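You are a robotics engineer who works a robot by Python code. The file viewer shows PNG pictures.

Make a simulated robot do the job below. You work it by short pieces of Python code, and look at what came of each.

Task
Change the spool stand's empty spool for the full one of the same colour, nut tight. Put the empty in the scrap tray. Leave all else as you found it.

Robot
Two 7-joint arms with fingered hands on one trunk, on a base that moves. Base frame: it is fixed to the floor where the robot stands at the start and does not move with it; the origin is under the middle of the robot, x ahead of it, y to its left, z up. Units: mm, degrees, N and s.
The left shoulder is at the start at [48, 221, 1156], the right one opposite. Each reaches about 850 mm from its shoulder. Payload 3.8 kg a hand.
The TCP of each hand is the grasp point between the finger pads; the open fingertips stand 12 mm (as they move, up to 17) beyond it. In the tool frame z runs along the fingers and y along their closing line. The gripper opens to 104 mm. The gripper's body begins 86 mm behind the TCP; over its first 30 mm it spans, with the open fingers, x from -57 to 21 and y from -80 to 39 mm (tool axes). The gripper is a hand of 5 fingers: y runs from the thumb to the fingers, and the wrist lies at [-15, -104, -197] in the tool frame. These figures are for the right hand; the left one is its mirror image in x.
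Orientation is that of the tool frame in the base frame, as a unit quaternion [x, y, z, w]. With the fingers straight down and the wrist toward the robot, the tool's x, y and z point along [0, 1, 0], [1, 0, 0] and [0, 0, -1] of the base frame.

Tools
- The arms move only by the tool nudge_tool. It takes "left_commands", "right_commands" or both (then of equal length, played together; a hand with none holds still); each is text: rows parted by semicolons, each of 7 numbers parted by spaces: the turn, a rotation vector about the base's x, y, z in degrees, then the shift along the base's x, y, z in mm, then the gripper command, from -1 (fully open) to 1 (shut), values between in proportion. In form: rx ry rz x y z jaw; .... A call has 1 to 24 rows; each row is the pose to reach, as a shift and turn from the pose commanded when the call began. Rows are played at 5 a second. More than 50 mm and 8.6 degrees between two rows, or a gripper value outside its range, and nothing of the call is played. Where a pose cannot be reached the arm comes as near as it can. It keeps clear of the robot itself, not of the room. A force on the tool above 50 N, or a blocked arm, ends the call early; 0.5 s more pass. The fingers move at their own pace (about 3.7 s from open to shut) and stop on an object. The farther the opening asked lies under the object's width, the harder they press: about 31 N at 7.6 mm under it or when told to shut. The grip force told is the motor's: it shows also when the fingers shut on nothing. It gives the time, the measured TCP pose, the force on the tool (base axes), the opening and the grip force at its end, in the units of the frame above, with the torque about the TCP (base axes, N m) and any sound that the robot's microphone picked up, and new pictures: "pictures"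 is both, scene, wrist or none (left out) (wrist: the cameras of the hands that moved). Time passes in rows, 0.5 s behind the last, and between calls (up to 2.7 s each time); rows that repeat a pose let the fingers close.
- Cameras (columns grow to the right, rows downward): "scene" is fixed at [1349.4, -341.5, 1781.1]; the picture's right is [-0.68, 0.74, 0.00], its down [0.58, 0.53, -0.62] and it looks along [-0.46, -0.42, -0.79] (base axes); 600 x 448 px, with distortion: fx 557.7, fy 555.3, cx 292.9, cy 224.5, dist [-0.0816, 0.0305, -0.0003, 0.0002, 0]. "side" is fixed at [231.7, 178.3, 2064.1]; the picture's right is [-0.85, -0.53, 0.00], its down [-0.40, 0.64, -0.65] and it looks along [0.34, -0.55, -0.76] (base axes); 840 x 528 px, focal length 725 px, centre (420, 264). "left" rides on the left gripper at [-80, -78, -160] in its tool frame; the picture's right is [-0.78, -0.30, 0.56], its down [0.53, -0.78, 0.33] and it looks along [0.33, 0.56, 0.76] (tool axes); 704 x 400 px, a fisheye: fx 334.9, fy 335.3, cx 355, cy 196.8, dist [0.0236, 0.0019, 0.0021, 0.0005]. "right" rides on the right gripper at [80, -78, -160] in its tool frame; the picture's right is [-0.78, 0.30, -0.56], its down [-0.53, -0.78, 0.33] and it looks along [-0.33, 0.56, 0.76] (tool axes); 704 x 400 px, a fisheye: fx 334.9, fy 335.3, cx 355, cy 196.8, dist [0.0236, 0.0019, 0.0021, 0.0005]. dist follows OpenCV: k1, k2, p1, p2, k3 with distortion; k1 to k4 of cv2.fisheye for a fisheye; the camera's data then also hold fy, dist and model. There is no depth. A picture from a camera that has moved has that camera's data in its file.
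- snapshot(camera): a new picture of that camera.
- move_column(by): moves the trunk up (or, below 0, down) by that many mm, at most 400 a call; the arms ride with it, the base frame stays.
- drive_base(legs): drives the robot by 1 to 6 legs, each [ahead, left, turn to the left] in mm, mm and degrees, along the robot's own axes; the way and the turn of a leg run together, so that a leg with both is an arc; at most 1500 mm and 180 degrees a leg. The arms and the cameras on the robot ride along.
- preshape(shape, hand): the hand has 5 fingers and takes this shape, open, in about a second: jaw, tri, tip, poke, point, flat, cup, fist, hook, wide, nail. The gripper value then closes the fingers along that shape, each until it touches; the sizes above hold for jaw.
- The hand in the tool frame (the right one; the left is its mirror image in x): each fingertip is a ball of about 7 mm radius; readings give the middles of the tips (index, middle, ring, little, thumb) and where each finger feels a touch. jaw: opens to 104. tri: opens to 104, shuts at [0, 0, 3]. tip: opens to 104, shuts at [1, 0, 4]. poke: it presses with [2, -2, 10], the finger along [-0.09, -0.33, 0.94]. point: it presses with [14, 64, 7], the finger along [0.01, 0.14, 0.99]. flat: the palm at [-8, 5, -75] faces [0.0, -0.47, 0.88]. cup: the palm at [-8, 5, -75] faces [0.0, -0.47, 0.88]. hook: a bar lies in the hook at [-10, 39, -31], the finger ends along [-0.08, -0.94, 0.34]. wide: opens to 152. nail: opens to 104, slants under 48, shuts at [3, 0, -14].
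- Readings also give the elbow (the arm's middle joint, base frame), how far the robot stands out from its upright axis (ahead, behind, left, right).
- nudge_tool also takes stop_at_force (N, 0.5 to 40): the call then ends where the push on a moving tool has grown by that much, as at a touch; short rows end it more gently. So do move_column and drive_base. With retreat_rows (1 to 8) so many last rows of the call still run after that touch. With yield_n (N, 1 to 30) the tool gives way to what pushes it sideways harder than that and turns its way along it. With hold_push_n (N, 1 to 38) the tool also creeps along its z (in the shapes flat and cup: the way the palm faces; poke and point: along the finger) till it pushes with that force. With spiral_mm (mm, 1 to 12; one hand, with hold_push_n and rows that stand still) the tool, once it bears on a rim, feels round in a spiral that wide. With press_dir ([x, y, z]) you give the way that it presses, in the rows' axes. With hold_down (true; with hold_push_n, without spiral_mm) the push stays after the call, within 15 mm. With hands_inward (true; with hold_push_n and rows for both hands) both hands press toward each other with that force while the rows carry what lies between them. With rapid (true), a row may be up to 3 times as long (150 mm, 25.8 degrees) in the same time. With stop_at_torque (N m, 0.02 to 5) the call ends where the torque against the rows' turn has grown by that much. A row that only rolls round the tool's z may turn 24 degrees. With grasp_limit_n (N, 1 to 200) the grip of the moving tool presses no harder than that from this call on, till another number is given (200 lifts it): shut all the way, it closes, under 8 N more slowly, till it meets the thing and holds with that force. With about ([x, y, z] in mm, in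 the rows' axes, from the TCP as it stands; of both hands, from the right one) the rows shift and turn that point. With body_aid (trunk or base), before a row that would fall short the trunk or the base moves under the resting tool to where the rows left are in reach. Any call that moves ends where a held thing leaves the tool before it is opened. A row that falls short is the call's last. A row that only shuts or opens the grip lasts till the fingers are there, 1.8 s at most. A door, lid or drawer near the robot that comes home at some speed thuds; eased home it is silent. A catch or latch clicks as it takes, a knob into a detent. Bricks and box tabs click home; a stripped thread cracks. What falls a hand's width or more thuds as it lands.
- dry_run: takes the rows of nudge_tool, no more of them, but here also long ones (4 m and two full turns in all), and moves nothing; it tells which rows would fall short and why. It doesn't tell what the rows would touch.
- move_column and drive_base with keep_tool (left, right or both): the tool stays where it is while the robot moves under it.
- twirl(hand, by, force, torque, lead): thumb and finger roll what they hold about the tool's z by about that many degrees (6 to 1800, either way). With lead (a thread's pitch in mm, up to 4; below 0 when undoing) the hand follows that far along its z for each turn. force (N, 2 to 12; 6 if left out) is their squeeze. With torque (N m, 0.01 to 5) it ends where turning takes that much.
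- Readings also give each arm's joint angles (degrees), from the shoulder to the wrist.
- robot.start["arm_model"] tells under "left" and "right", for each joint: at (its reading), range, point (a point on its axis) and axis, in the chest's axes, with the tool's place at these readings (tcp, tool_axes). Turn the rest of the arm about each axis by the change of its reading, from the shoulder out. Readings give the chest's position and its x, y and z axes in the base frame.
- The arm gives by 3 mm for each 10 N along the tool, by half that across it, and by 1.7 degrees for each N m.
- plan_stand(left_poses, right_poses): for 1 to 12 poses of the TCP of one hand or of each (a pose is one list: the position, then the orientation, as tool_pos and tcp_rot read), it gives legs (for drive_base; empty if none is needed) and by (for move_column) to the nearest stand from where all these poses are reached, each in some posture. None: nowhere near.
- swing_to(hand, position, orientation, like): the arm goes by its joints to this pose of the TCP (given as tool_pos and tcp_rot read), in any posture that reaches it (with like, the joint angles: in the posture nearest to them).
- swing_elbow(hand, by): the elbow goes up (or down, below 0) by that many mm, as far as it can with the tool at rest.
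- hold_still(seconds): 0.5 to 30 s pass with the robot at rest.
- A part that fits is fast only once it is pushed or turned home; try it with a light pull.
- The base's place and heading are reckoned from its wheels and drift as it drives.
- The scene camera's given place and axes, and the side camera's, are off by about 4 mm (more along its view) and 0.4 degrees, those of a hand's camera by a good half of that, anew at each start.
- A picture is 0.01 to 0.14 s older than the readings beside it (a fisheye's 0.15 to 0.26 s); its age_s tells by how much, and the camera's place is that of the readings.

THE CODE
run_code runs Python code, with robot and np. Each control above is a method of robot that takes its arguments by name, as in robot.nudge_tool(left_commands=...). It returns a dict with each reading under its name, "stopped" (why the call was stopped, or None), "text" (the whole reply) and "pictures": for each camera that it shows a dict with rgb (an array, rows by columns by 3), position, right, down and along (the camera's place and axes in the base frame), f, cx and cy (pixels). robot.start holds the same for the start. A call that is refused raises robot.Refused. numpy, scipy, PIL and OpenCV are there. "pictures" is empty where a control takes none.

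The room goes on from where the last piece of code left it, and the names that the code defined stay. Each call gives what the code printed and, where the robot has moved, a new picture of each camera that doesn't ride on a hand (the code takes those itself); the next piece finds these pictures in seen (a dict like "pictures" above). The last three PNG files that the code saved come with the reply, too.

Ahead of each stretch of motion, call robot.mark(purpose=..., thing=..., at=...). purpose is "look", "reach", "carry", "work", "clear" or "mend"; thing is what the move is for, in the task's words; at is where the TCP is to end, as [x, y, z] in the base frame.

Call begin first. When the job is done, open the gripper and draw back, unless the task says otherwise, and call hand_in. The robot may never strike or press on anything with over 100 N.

Request:
begin()

```text
The code runs in /workdir/runs/start0.
clock: 0.0
left_tool_pos: [586.3, -54.5, 1000.0]
left_tcp_rot: [0.707, 0.707, 0.0, 0.0]
left_contact_force: [0.1, -0.1, 0.2]
left_wrist_torque: [-0.03, -0.02, -0.01]
left_gripper_width: 103.6
left_gripper_force: 0.1
left_shape: jaw
left_fingertips: [[-6.0, 58.1, 3.5], [11.0, 59.2, 3.9], [27.3, 60.0, 0.4], [42.7, 57.2, -19.0], [-0.2, -58.9, 1.9]]
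left_joint angles: [99.3, 12.6, -85.5, 82.1, -123.7, 82.1, -109.5]
left_elbow: [340.3, 253.9, 1166.4]
right_tool_pos: [343.1, -375.2, 1045.9]
right_tcp_rot: [0.707, 0.708, 0.0, 0.001]
right_contact_force: [1.1, -0.8, -0.5]
right_wrist_torque: [-0.02, -0.02, 0.02]
right_gripper_width: 103.6
right_gripper_force: 0.0
right_shape: jaw
right_fingertips: [[6.1, 58.1, 2.4], [-11.4, 59.1, 4.7], [-28.0, 59.2, 0.1], [-42.7, 57.4, -18.9], [0.5, -59.3, 1.9]]
right_joint angles: [53.2, 137.4, -41.9, 140.2, 109.2, -39.4, 18.9]
right_elbow: [-81.6, -433.8, 1313.9]
trunk travel left (down, up): [-234.0, 223.0]
robot x, y, heading: [-4.0, 0.7, -0.0]
stands out: [661.0, 316.0, 320.0, 506.0]
chest position: [7.8, -0.5, 1161.3]
chest axes: [[0.9914, 0.0, -0.1311], [0.0, 1.0, 0.0001], [0.1311, -0.0001, 0.9914]]
at 0 s; pictures: scene, side
```

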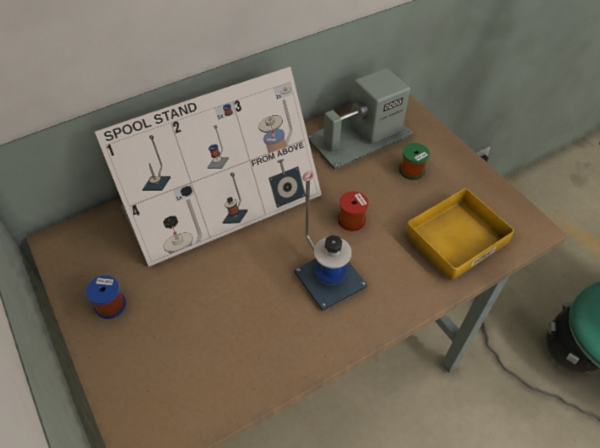

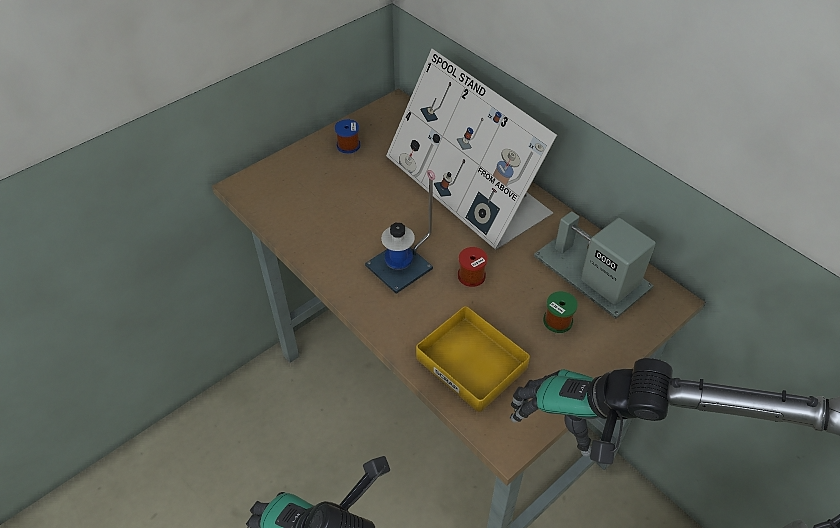

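```python
from PIL import Image
import cv2, os
print(robot.start.keys())
S=robot.start['pictures']
for k,v in S.items():
    print(k,{a:(b if a!='rgb' else b.shape) for a,b in v.items()})
print(robot.start['arm_model'])
def crop(p,box,s,name):
    im=Image.fromarray(p['rgb']).crop(box)
    im=im.resize((int(im.width*s),int(im.height*s)),Image.BICUBIC); im.save(name)
crop(S['scene'],(85,55,335,275),5,'a.png')
crop(S['side'],(320,30,600,310),4,'b.png')
crop(S['scene'],(270,150,400,320),6,'c.png')
```

```text
dict_keys(['stopped', 'text', 'clock', 'left_tool_pos', 'left_tcp_rot', 'left_contact_force', 'left_wrist_torque', 'left_gripper_width', 'left_gripper_force', 'left_shape', 'left_fingertips', 'left_joint angles', 'left_elbow', 'right_tool_pos', 'right_tcp_rot', 'right_contact_force', 'right_wrist_torque', 'right_gripper_width', 'right_gripper_force', 'right_shape', 'right_fingertips', 'right_joint angles', 'right_elbow', 'trunk travel left (down, up)', 'robot x, y, heading', 'stands out', 'chest position', 'chest axes', 'pictures', 'arm_model'])
scene {'position': array([1349.4, -341.5, 1781.1]), 'right': array([-0.6756,  0.7373,  0.    ]), 'down': array([ 0.58  ,  0.5314, -0.6175]), 'along': array([-0.4553, -0.4171, -0.7866]), 'f': 557.7, 'cx': 292.9, 'cy': 224.5, 'fy': 555.3, 'dist': array([-0.0816,  0.0305, -0.0003,  0.0002,  0.    ]), 'model': 'radial', 'age_s': 0.058, 'rgb': (448, 600, 3)}
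right {'position': array([ 266.1, -293.5, 1206.7]), 'right': array([ 0.2969, -0.7755,  0.5572]), 'down': array([-0.7772, -0.5353, -0.331 ]), 'along': array([ 0.5549, -0.3348, -0.7616]), 'f': 334.9, 'cx': 355.0, 'cy': 196.8, 'fy': 335.3, 'dist': array([0.0236, 0.0019, 0.0021, 0.0005]), 'model': 'fisheye', 'age_s': 0.196, 'rgb': (400, 704, 3)}
left {'position': array([ 507.3, -133. , 1161.6]), 'right': array([-0.2954, -0.777 , -0.5559]), 'down': array([-0.7769,  0.5341, -0.3336]), 'along': array([ 0.5561,  0.3333, -0.7613]), 'f': 334.9, 'cx': 355.0, 'cy': 196.8, 'fy': 335.3, 'dist': array([0.0236, 0.0019, 0.0021, 0.0005]), 'model': 'fisheye', 'age_s': 0.216, 'rgb': (400, 704, 3)}
side {'position': array([ 231.7,  178.3, 2064.1]), 'right': array([-0.8481, -0.5298,  0.    ]), 'down': array([-0.4023,  0.6439, -0.6508]), 'along': array([ 0.3448, -0.552 , -0.7592]), 'f': 725.3, 'cx': 420.0, 'cy': 264.0, 'age_s': 0.097, 'rgb': (528, 840, 3)}
{'left': {'at': [99.31, 12.6, -85.45, 82.08, -123.67, 82.09, -109.53], 'range': [[-66.0, 170.0], [-23.0, 147.0], [-147.0, 147.0], [2.0, 144.0], [-164.0, 164.0], [-115.0, 115.0], [-172.0, 172.0]], 'point': [[39.7, 152.2, 0.2], [39.7, 221.2, 0.2], [124.1, 240.3, 14.1], [326.9, 256.1, 49.7], [389.2, 168.5, 68.0], [463.4, -39.7, 97.9], [502.0, -39.7, 58.7]], 'axis': [[0.0, -1.0, 0.0001], [-0.162, 0.0001, 0.9868], [-0.963, -0.2182, -0.1581], [0.1785, -0.0775, -0.9809], [-0.3326, 0.9335, -0.1342], [0.6717, 0.3344, 0.6611], [-0.7015, 0.0, 0.7127]], 'slides': [False, False, False, False, False, False, False], 'tcp': [592.8, -54.7, -83.9], 'tool_axes': [[-0.0001, 1.0, -0.0001], [0.9913, 0.0001, 0.1313], [0.1313, -0.0001, -0.9913]]}, 'right': {'at': [53.21, 137.37, -41.86, 140.2, 109.2, -39.39, 18.94], 'range': [[-66.0, 170.0], [-23.0, 147.0], [-147.0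, 147.0], [2.0, 144.0], [-164.0, 164.0], [-115.0, 115.0], [-172.0, 172.0]], 'point': [[39.7, -152.0, 0.2], [39.7, -221.0, 0.3], [-11.9, -280.3, 38.9], [-108.4, -433.3, 138.6], [0.5, -435.6, 140.7], [216.9, -389.7, 111.7], [255.4, -389.7, 72.5]], 'axis': [[0.0, -1.0, 0.0001], [-0.5988, -0.0001, -0.8009], [-0.5893, -0.6772, 0.4406], [-0.0044, 0.548, 0.8364], [0.9699, 0.2061, -0.1299], [0.2315, -0.9458, 0.2278], [0.7014, 0.0, -0.7128]], 'slides': [False, False, False, False, False, False, False], 'tcp': [346.3, -374.7, -70.1], 'tool_axes': [[0.0, 1.0, -0.0001], [0.9914, 0.0001, 0.1311], [0.1311, -0.0001, -0.9914]]}}
at 0 s; pictures: a.png, b.png, c.png
```

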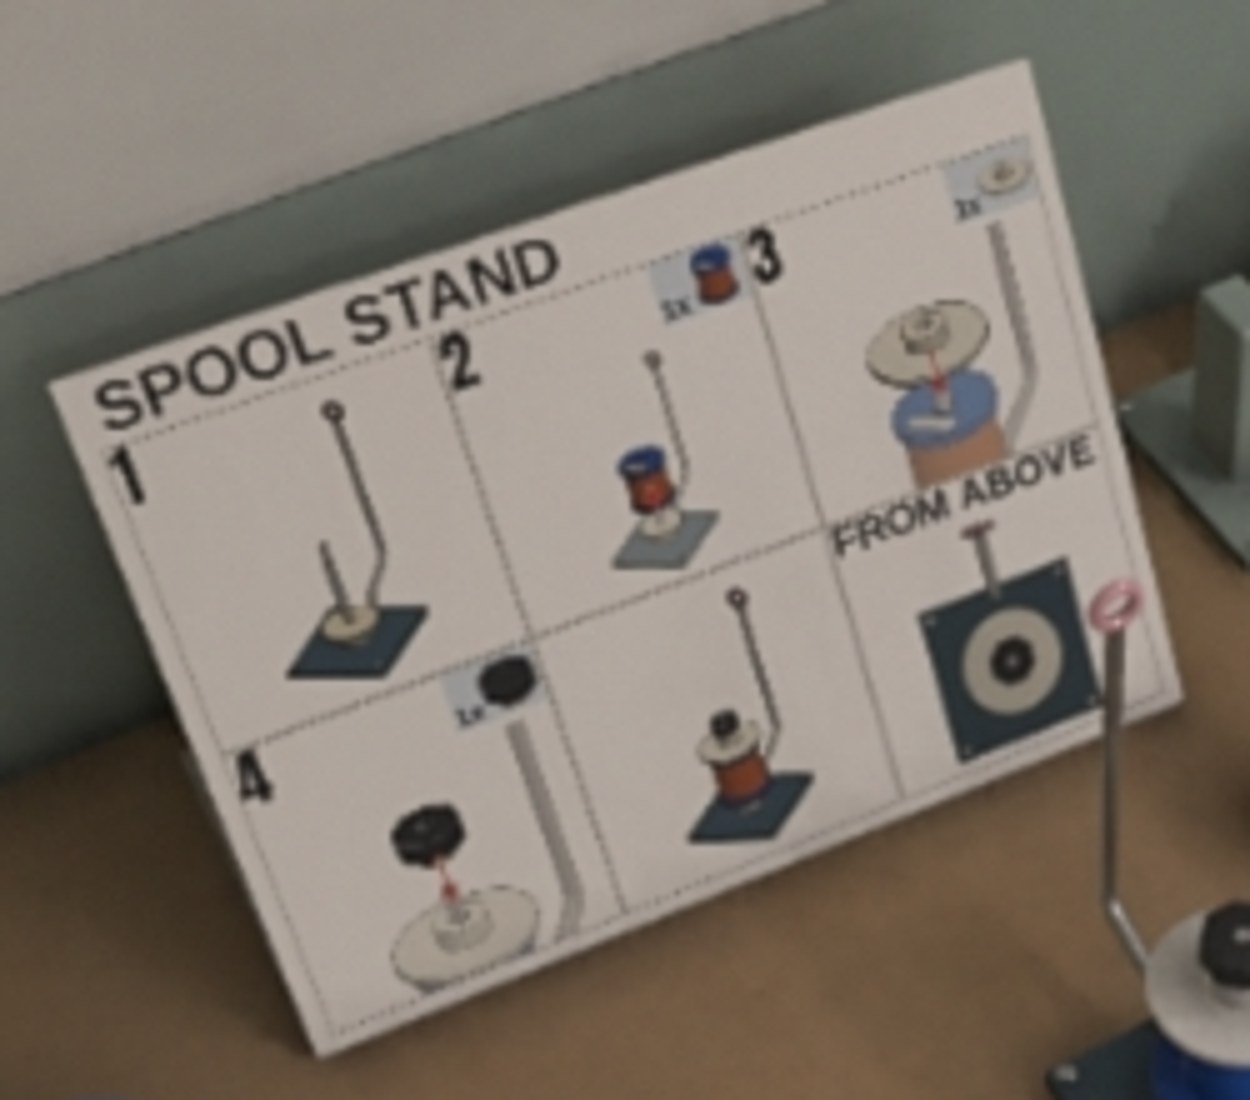

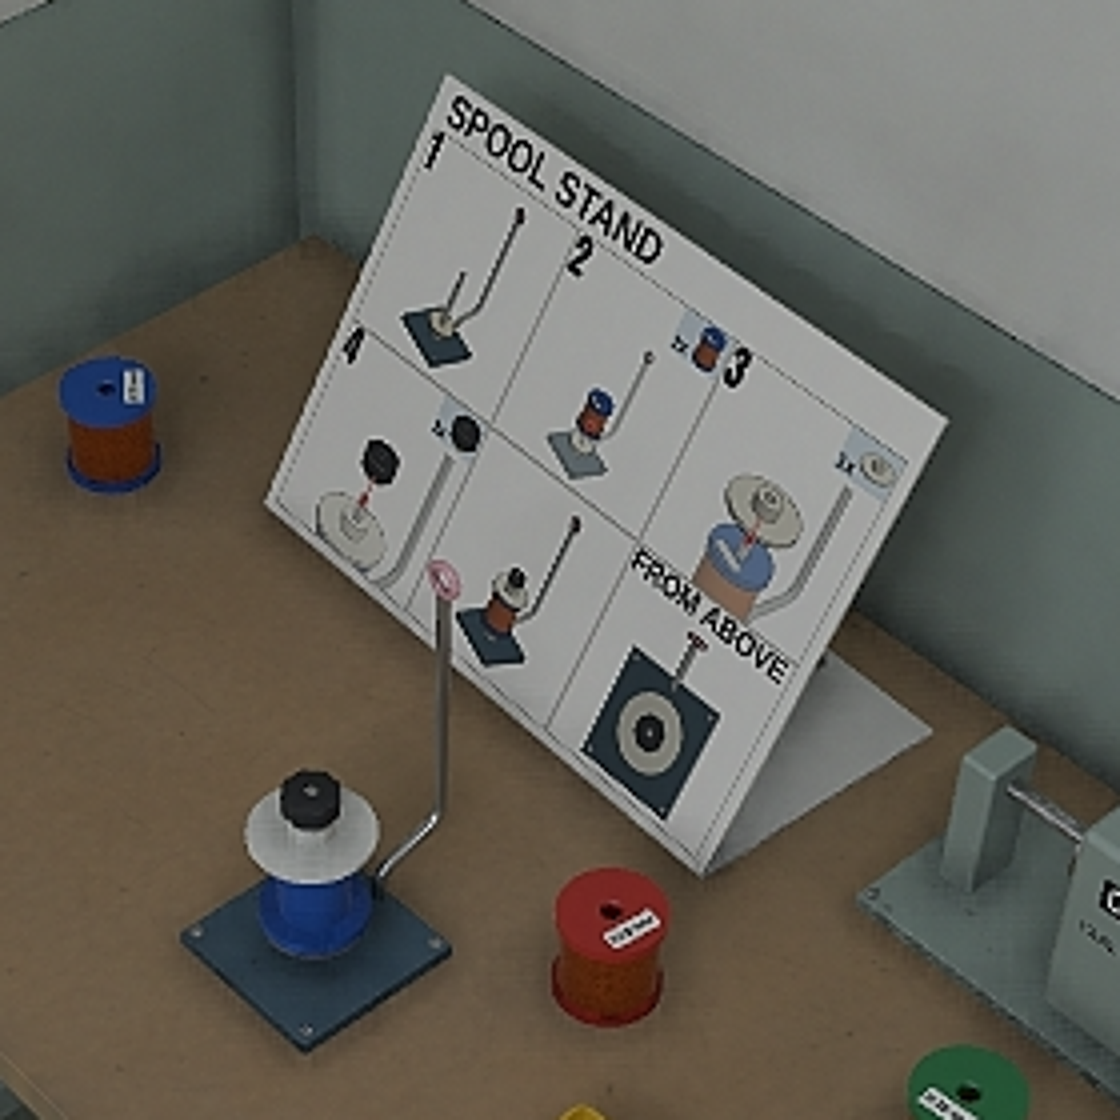

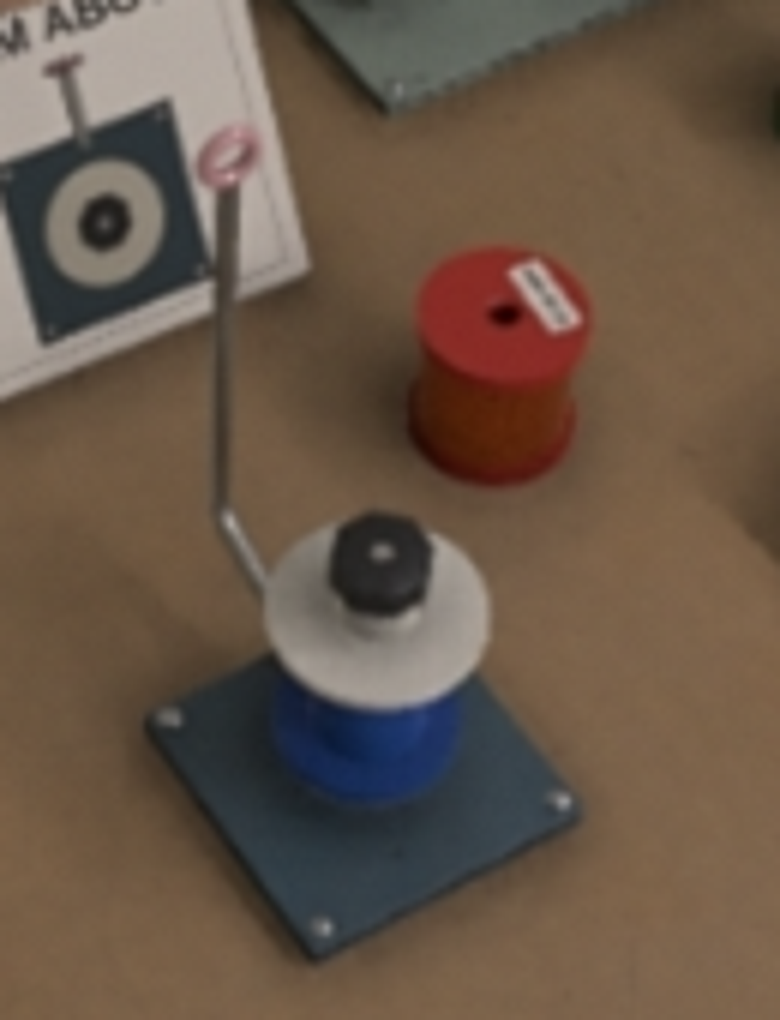

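```python
from scipy.spatial.transform import Rotation as Rot
from scipy.optimize import least_squares
np.set_printoptions(precision=2,suppress=True,linewidth=160)
def snap(cam,n=1):
    ps=[robot.snapshot(camera=cam)['pictures'][cam] for i in range(n)]
    p=dict(ps[-1]); 
    p['rgbf']=np.mean([q['rgb'].astype(float) for q in ps],0)
    p['rgb']=np.clip(p['rgbf']+.5,0,255).astype(np.uint8)
    return p
def Kof(p): return np.array([[p['f'],0,p['cx']],[0,p.get('fy',p['f']),p['cy']],[0,0,1.]])
def Rof(p): return np.array([p['right'],p['down'],p['along']],float)
def proj(p,X):
    X=np.atleast_2d(np.array(X,float)); c=(X-p['position'])@Rof(p).T
    x=c[:,0]/c[:,2]; y=c[:,1]/c[:,2]
    m=p.get('model')
    if m=='fisheye':
        r=np.hypot(c[:,0],c[:,1]); th=np.arctan2(r,c[:,2]); k=p['dist']
        td=th*(1+k[0]*th**2+k[1]*th**4+k[2]*th**6+k[3]*th**8)
        x=c[:,0]/np.maximum(r,1e-9)*td; y=c[:,1]/np.maximum(r,1e-9)*td
    elif m=='radial':
        k1,k2,p1,p2,k3=p['dist']; r2=x*x+y*y; f=1+k1*r2+k2*r2**2+k3*r2**3
        x,y=x*f+2*p1*x*y+p2*(r2+2*x*x), y*f+p1*(r2+2*y*y)+2*p2*x*y
    return np.c_[x*p['f']+p['cx'],y*p.get('fy',p['f'])+p['cy']]
def ray(p,uv):
    uv=np.array(uv,float).reshape(1,1,2); m=p.get('model')
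    if m=='fisheye': n=cv2.fisheye.undistortPoints(uv,Kof(p),np.array(p['dist'],float))[0,0]
    elif m=='radial': n=cv2.undistortPoints(uv,Kof(p),np.array(p['dist'],float))[0,0]
    else: n=(uv[0,0]-[p['cx'],p['cy']])/p['f']
    d=np.array([n[0],n[1],1.])@Rof(p); return d/np.linalg.norm(d)
def tri(*obs):
    A=np.zeros((3,3));b=np.zeros(3)
    for p,uv in obs:
        d=ray(p,uv);M=np.eye(3)-np.outer(d,d);A+=M;b+=M@p['position']
    X=np.linalg.solve(A,b)
    return X,[np.round(proj(p,X)[0]-uv,1) for p,uv in obs]
def onz(p,uv,z):
    d=ray(p,uv); return p['position']+d*(z-p['position'][2])/d[2]
from PIL import ImageDraw
def crop(p,box,s,name,pts=None,grid=10,gain=1.0):
    a=np.clip(p['rgb'].astype(float)*gain,0,255).astype(np.uint8)
    im=Image.fromarray(a).crop(box)
    im=im.resize((int(im.width*s),int(im.height*s)),Image.BICUBIC)
    d=ImageDraw.Draw(im)
    if grid:
        for u in range((box[0]//grid+1)*grid,box[2],grid):
            x=(u-box[0]+.5)*s; d.line([x,0,x,8],fill='yellow'); d.text((x+2,8),str(u),fill='yellow')
        for v in range((box[1]//grid+1)*grid,box[3],grid):
            y=(v-box[1]+.5)*s; d.line([0,y,8,y],fill='yellow'); d.text((10,y-4),str(v),fill='yellow')
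    if pts is not None:
        for u,v in pts:
            x=(u-box[0]+.5)*s;y=(v-box[1]+.5)*s; d.ellipse([x-1,y-1,x+1,y+1],fill=(0,255,0))
    im.save(name)
sc0=snap('scene',8); sd0=snap('side',8)
crop(sc0,(285,160,385,320),8,'a.png',gain=1.4)
crop(sd0,(355,160,455,300),9,'b.png',gain=1.4)
Image.fromarray(np.vstack([S['left']['rgb'],S['right']['rgb']])).save('c.png')
```

```text
at 0 s; pictures: a.png, b.png, c.png
```

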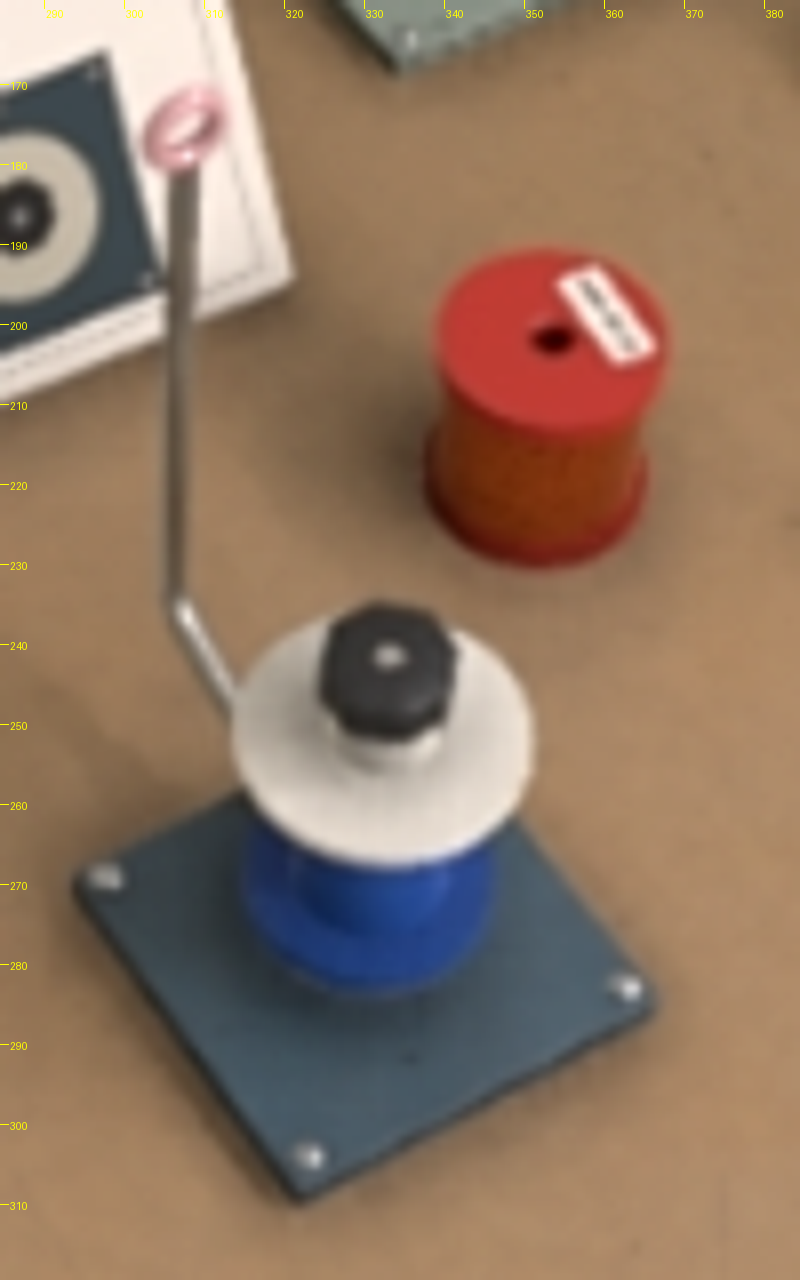

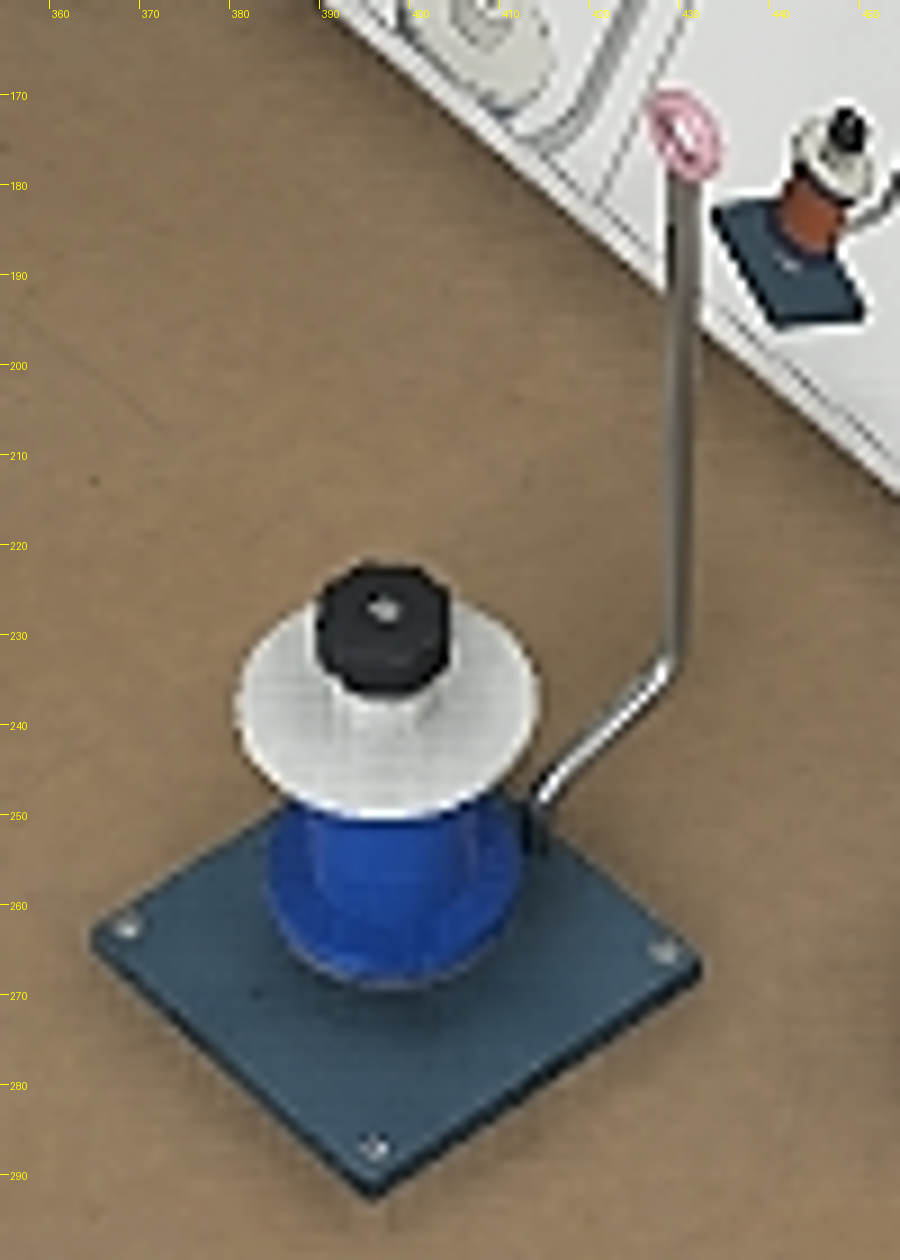

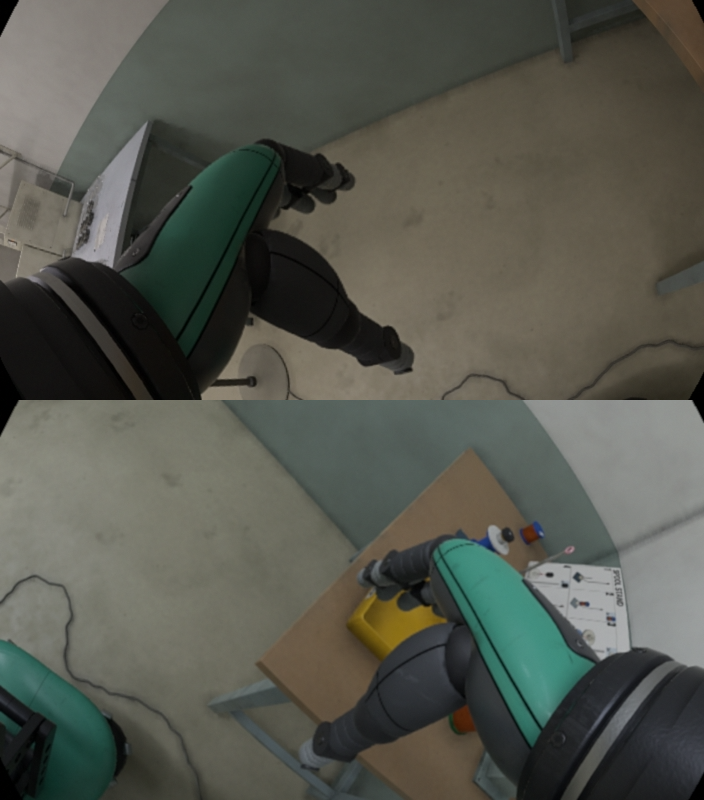

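```python
def px(box,s,x,y): return np.array([box[0]+x/s-.5,box[1]+y/s-.5])
A=lambda x,y:px((285,160),8,x,y); B=lambda x,y:px((355,160),9,x,y)
for n,a,b in [('nut top',A(389,656),B(385,608)),('ring',A(184,129),B(684,134)),('bend',A(176,603),B(673,668)),
  ('screw1',A(312,1156),B(126,929)),('screw2',A(627,988),B(374,1148)),
  ('c1',A(300,1195),B(91,934)),('c2',A(657,1005),B(372,1185))]:
    print(n,*tri((sc0,a),(sd0,b)))
for n,a,b in [('tab corner near',(567,238),(508,481)),('tab far back',(26,235),(398,89)),('board bl',(149,266),(386,156)),('board br',(322,194),(496,248)),('board tr',(291,67),(557,135)),('board tl',(95,132),(431,48)),
 ('red',(353.6,201.8),(472.5,257.5)),('green',(417,152),(562,303)),('blue',(101,289.5),(346,127))]:
    print(n,*tri((sc0,np.array(a)),(sd0,np.array(b))))
crop(sc0,(75,265,140,330),12,'a.png',gain=1.5)
crop(sd0,(320,108,376,164),14,'b.png',gain=1.5)
crop(sc0,(395,130,535,290),6,'c1.png',gain=1.3)
crop(sd0,(405,280,590,420),5,'c2.png',gain=1.3)
def side_by_side(names,out):
    ims=[Image.open(n) for n in names]
    o=Image.new('RGB',(sum(i.width for i in ims),max(i.height for i in ims)));x=0
    for i in ims:o.paste(i,(x,0));x+=i.width
    o.save(out)
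    for n in names:
        if n!=out: os.remove(n)
side_by_side(['c1.png','c2.png'],'c.png')
```

```text
nut top [ 840.16 -704.98  936.77] [array([0.2, 0.4]), array([ 0.3, -0.3])]
ring [ 813.39 -795.61 1031.33] [array([0.3, 0.5]), array([ 0.3, -0.4])]
bend [ 812.94 -793.71  851.04] [array([0.3, 0.5]), array([ 0.4, -0.5])]
screw1 [ 899.14 -671.19  816.94] [array([0.3, 0.5]), array([ 0.4, -0.4])]
screw2 [ 807.44 -644.59  816.75] [array([0.2, 0.3]), array([ 0.2, -0.3])]
c1 [ 907.72 -667.57  813.15] [array([0.3, 0.5]), array([ 0.3, -0.4])]
c2 [ 803.63 -637.4   812.16] [array([0.1, 0.2]), array([ 0.2, -0.2])]
tab corner near [ 393.18 -384.3   796.97] [array([ 0. , -0.1]), array([-0.,  0.])]
tab far back [ 1210.11 -1271.72   806.05] [array([0.9, 1.5]), array([ 0.7, -1.2])]
board bl [ 1074.07 -1003.63   809.16] [array([0.2, 0.4]), array([ 0.2, -0.4])]
board br [ 676.79 -866.59  812.15] [array([ 0., -0.]), array([-0., -0.])]
board tr [  627.93 -1007.76  1068.9 ] [array([0.1, 0.1]), array([ 0.1, -0.1])]
board tl [ 1026.28 -1144.51  1070.  ] [array([0.2, 0.3]), array([ 0.1, -0.3])]
red [ 687.4  -770.02  867.87] [array([0.3, 0.6]), array([ 0.4, -0.6])]
green [ 467.99 -756.8   869.41] [array([0.2, 0.2]), array([ 0.2, -0.3])]
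blue [1188.13 -990.93  864.92] [array([0.3, 0.5]), array([ 0.3, -0.4])]
at 0 s; pictures: a.png, b.png, c.png
```

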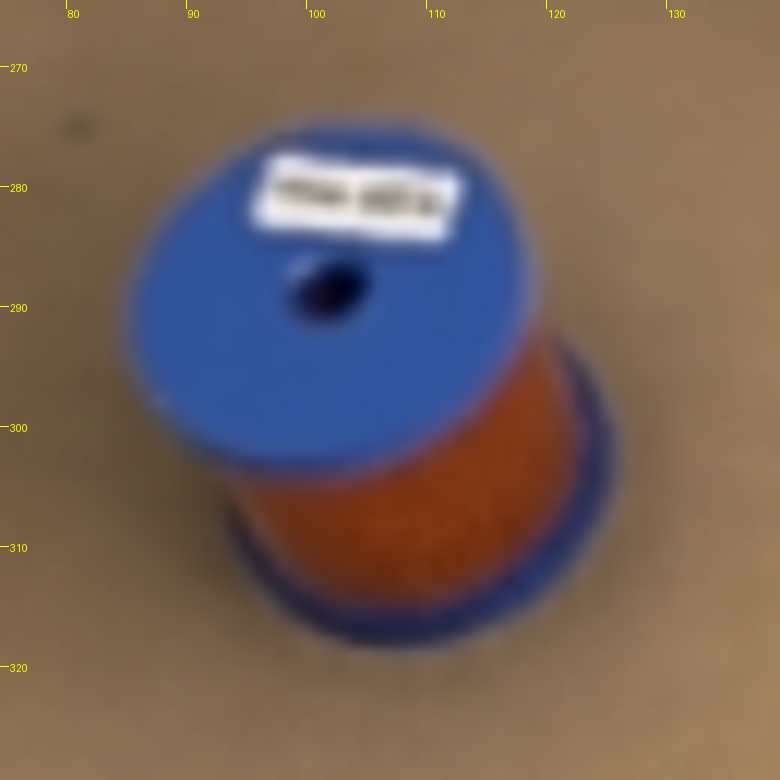

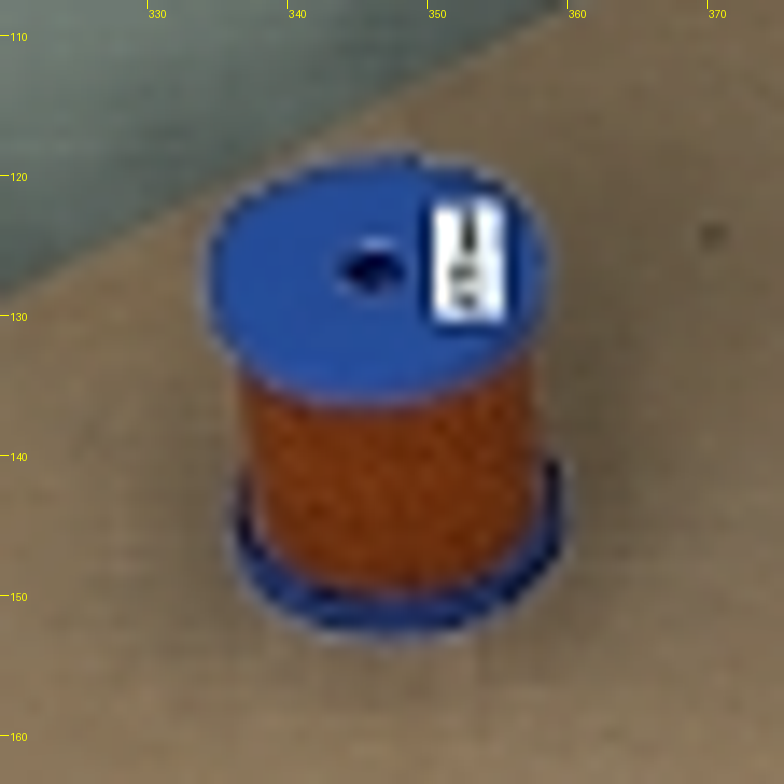

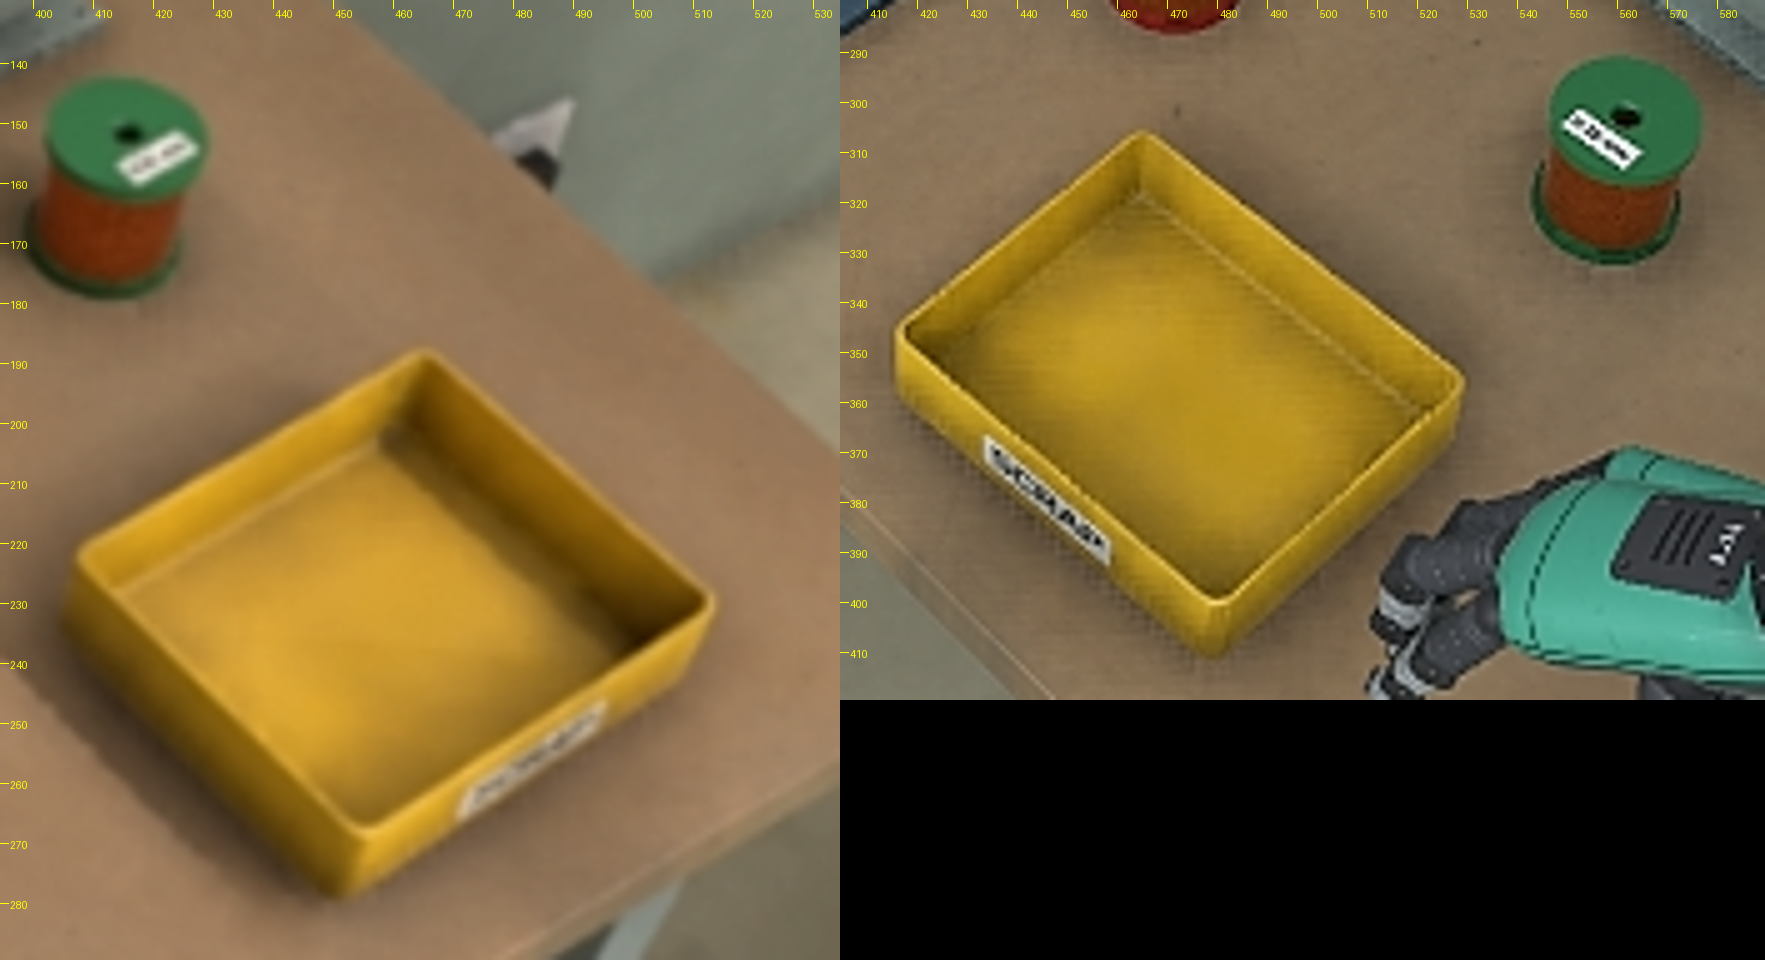

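```python
C=lambda x,y:px((395,130),6,x,y); D=lambda x,y:px((405,280),5,x-840,y)
for n,a,b in [('t1',C(78,552),D(1143,132)),('t2',C(425,352),D(1464,382)),('t3',C(714,602),D(1218,602)),('t4',C(365,834),D(899,330))]:
    print(n,*tri((sc0,a),(sd0,b)))
print('blue',*tri((sc0,px((75,265),12,330,293)),(sd0,px((320,108),14,372,269))))
print('spot',*tri((sc0,px((75,265),12,78,127)),(sd0,px((320,108),14,711,235))))
print('green',*tri((sc0,C(129,133)),(sd0,D(1626,116))))
for uv in [(213,186),(398,89),(705,301),(508,481)]: print('tab',onz(sd0,uv,804))
for uv in [(567,238),(26,235),(103,447),(205,447),(414,97)]: print('tab sc',onz(sc0,uv,804))
for uv in [(291,361),(278,342),(0,526),(655,490),(700,520)]: print('floor',onz(sd0,uv,0))
for uv in [(450,371),(485,335),(600,428),(490,350),(510,375),(560,400),(550,350),(575,370)]: print('floor sc',onz(sc0,uv,0))
def circ(c,r,n=48):
    t=np.linspace(0,2*np.pi,n,endpoint=False); return np.c_[c[0]+r*np.cos(t),c[1]+r*np.sin(t),np.full(n,c[2])]
ax=np.array([840.2,-705.0])
M=np.vstack([circ([*ax,936],16),circ([*ax,922],16),circ([*ax,902],36),circ([*ax,836],31.5)])
crop(sc0,(290,220,375,315),10,'a.png',pts=proj(sc0,M),gain=1.4)
crop(sd0,(360,210,440,300),11,'b.png',pts=proj(sd0,M),gain=1.4)
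side_by_side(['a.png','b.png'],'a.png')
bx=np.array([1187.5,-991])
M=np.vstack([circ([*bx,866],31.5),circ([*bx,803],31.5),circ([*bx,866],5.5,12)])
crop(sc0,(75,265,140,330),12,'b.png',pts=proj(sc0,M),gain=1.5)
crop(sd0,(320,108,376,164),14,'c.png',pts=proj(sd0,M),gain=1.5)
side_by_side(['b.png','c.png'],'b.png')
crop(sc0,(125,80,315,260),7,'c.png',grid=0,gain=1.3)
```

```text
t1 [ 640.8  -657.83  850.98] [array([0.4, 0.8]), array([ 0.6, -0.7])]
t2 [ 471.06 -617.74  849.32] [array([0.4, 0.6]), array([ 0.6, -0.6])]
t3 [ 505.53 -477.21  851.33] [array([0.3, 0.5]), array([ 0.5, -0.5])]
t4 [ 674.41 -517.16  851.43] [array([0.2, 0.2]), array([ 0.2, -0.2])]
blue [1186.41 -988.96  867.65] [array([0.2, 0.4]), array([ 0.2, -0.3])]
spot [ 1185.74 -1093.35   805.87] [array([0.3, 0.6]), array([ 0.3, -0.4])]
green [ 468.86 -758.52  868.97] [array([0.3, 0.5]), array([ 0.4, -0.6])]
tab [1383.74 -681.09  804.  ]
tab [ 1210.17 -1268.28   804.  ]
tab [ 217.43 -978.33  804.  ]
tab [ 392.25 -381.31  804.  ]
tab sc [ 400.1  -383.87  804.  ]
tab sc [ 1208.87 -1278.97   804.  ]
tab sc [1365.71 -770.19  804.  ]
tab sc [1244.63 -641.78  804.  ]
tab sc [ 230.24 -916.34  804.  ]
floor [1309.41 -728.23    0.  ]
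floor [1395.64 -765.22    0.  ]
floor [1665.33  152.12    0.  ]
floor [ 112.95 -943.93    0.  ]
floor [ -28.38 -926.4     0.  ]
floor sc [ 426.56 -463.29    0.  ]
floor sc [ 227.2  -444.86    0.  ]
floor sc [267.47  13.09   0.  ]
floor sc [ 266.26 -401.21    0.  ]
floor sc [ 301.73 -301.38    0.  ]
floor sc [ 268.21 -130.13    0.  ]
floor sc [ 123.86 -241.22   -0.  ]
floor sc [ 134.55 -139.91    0.  ]
at 0 s; pictures: a.png, b.png, c.png
```

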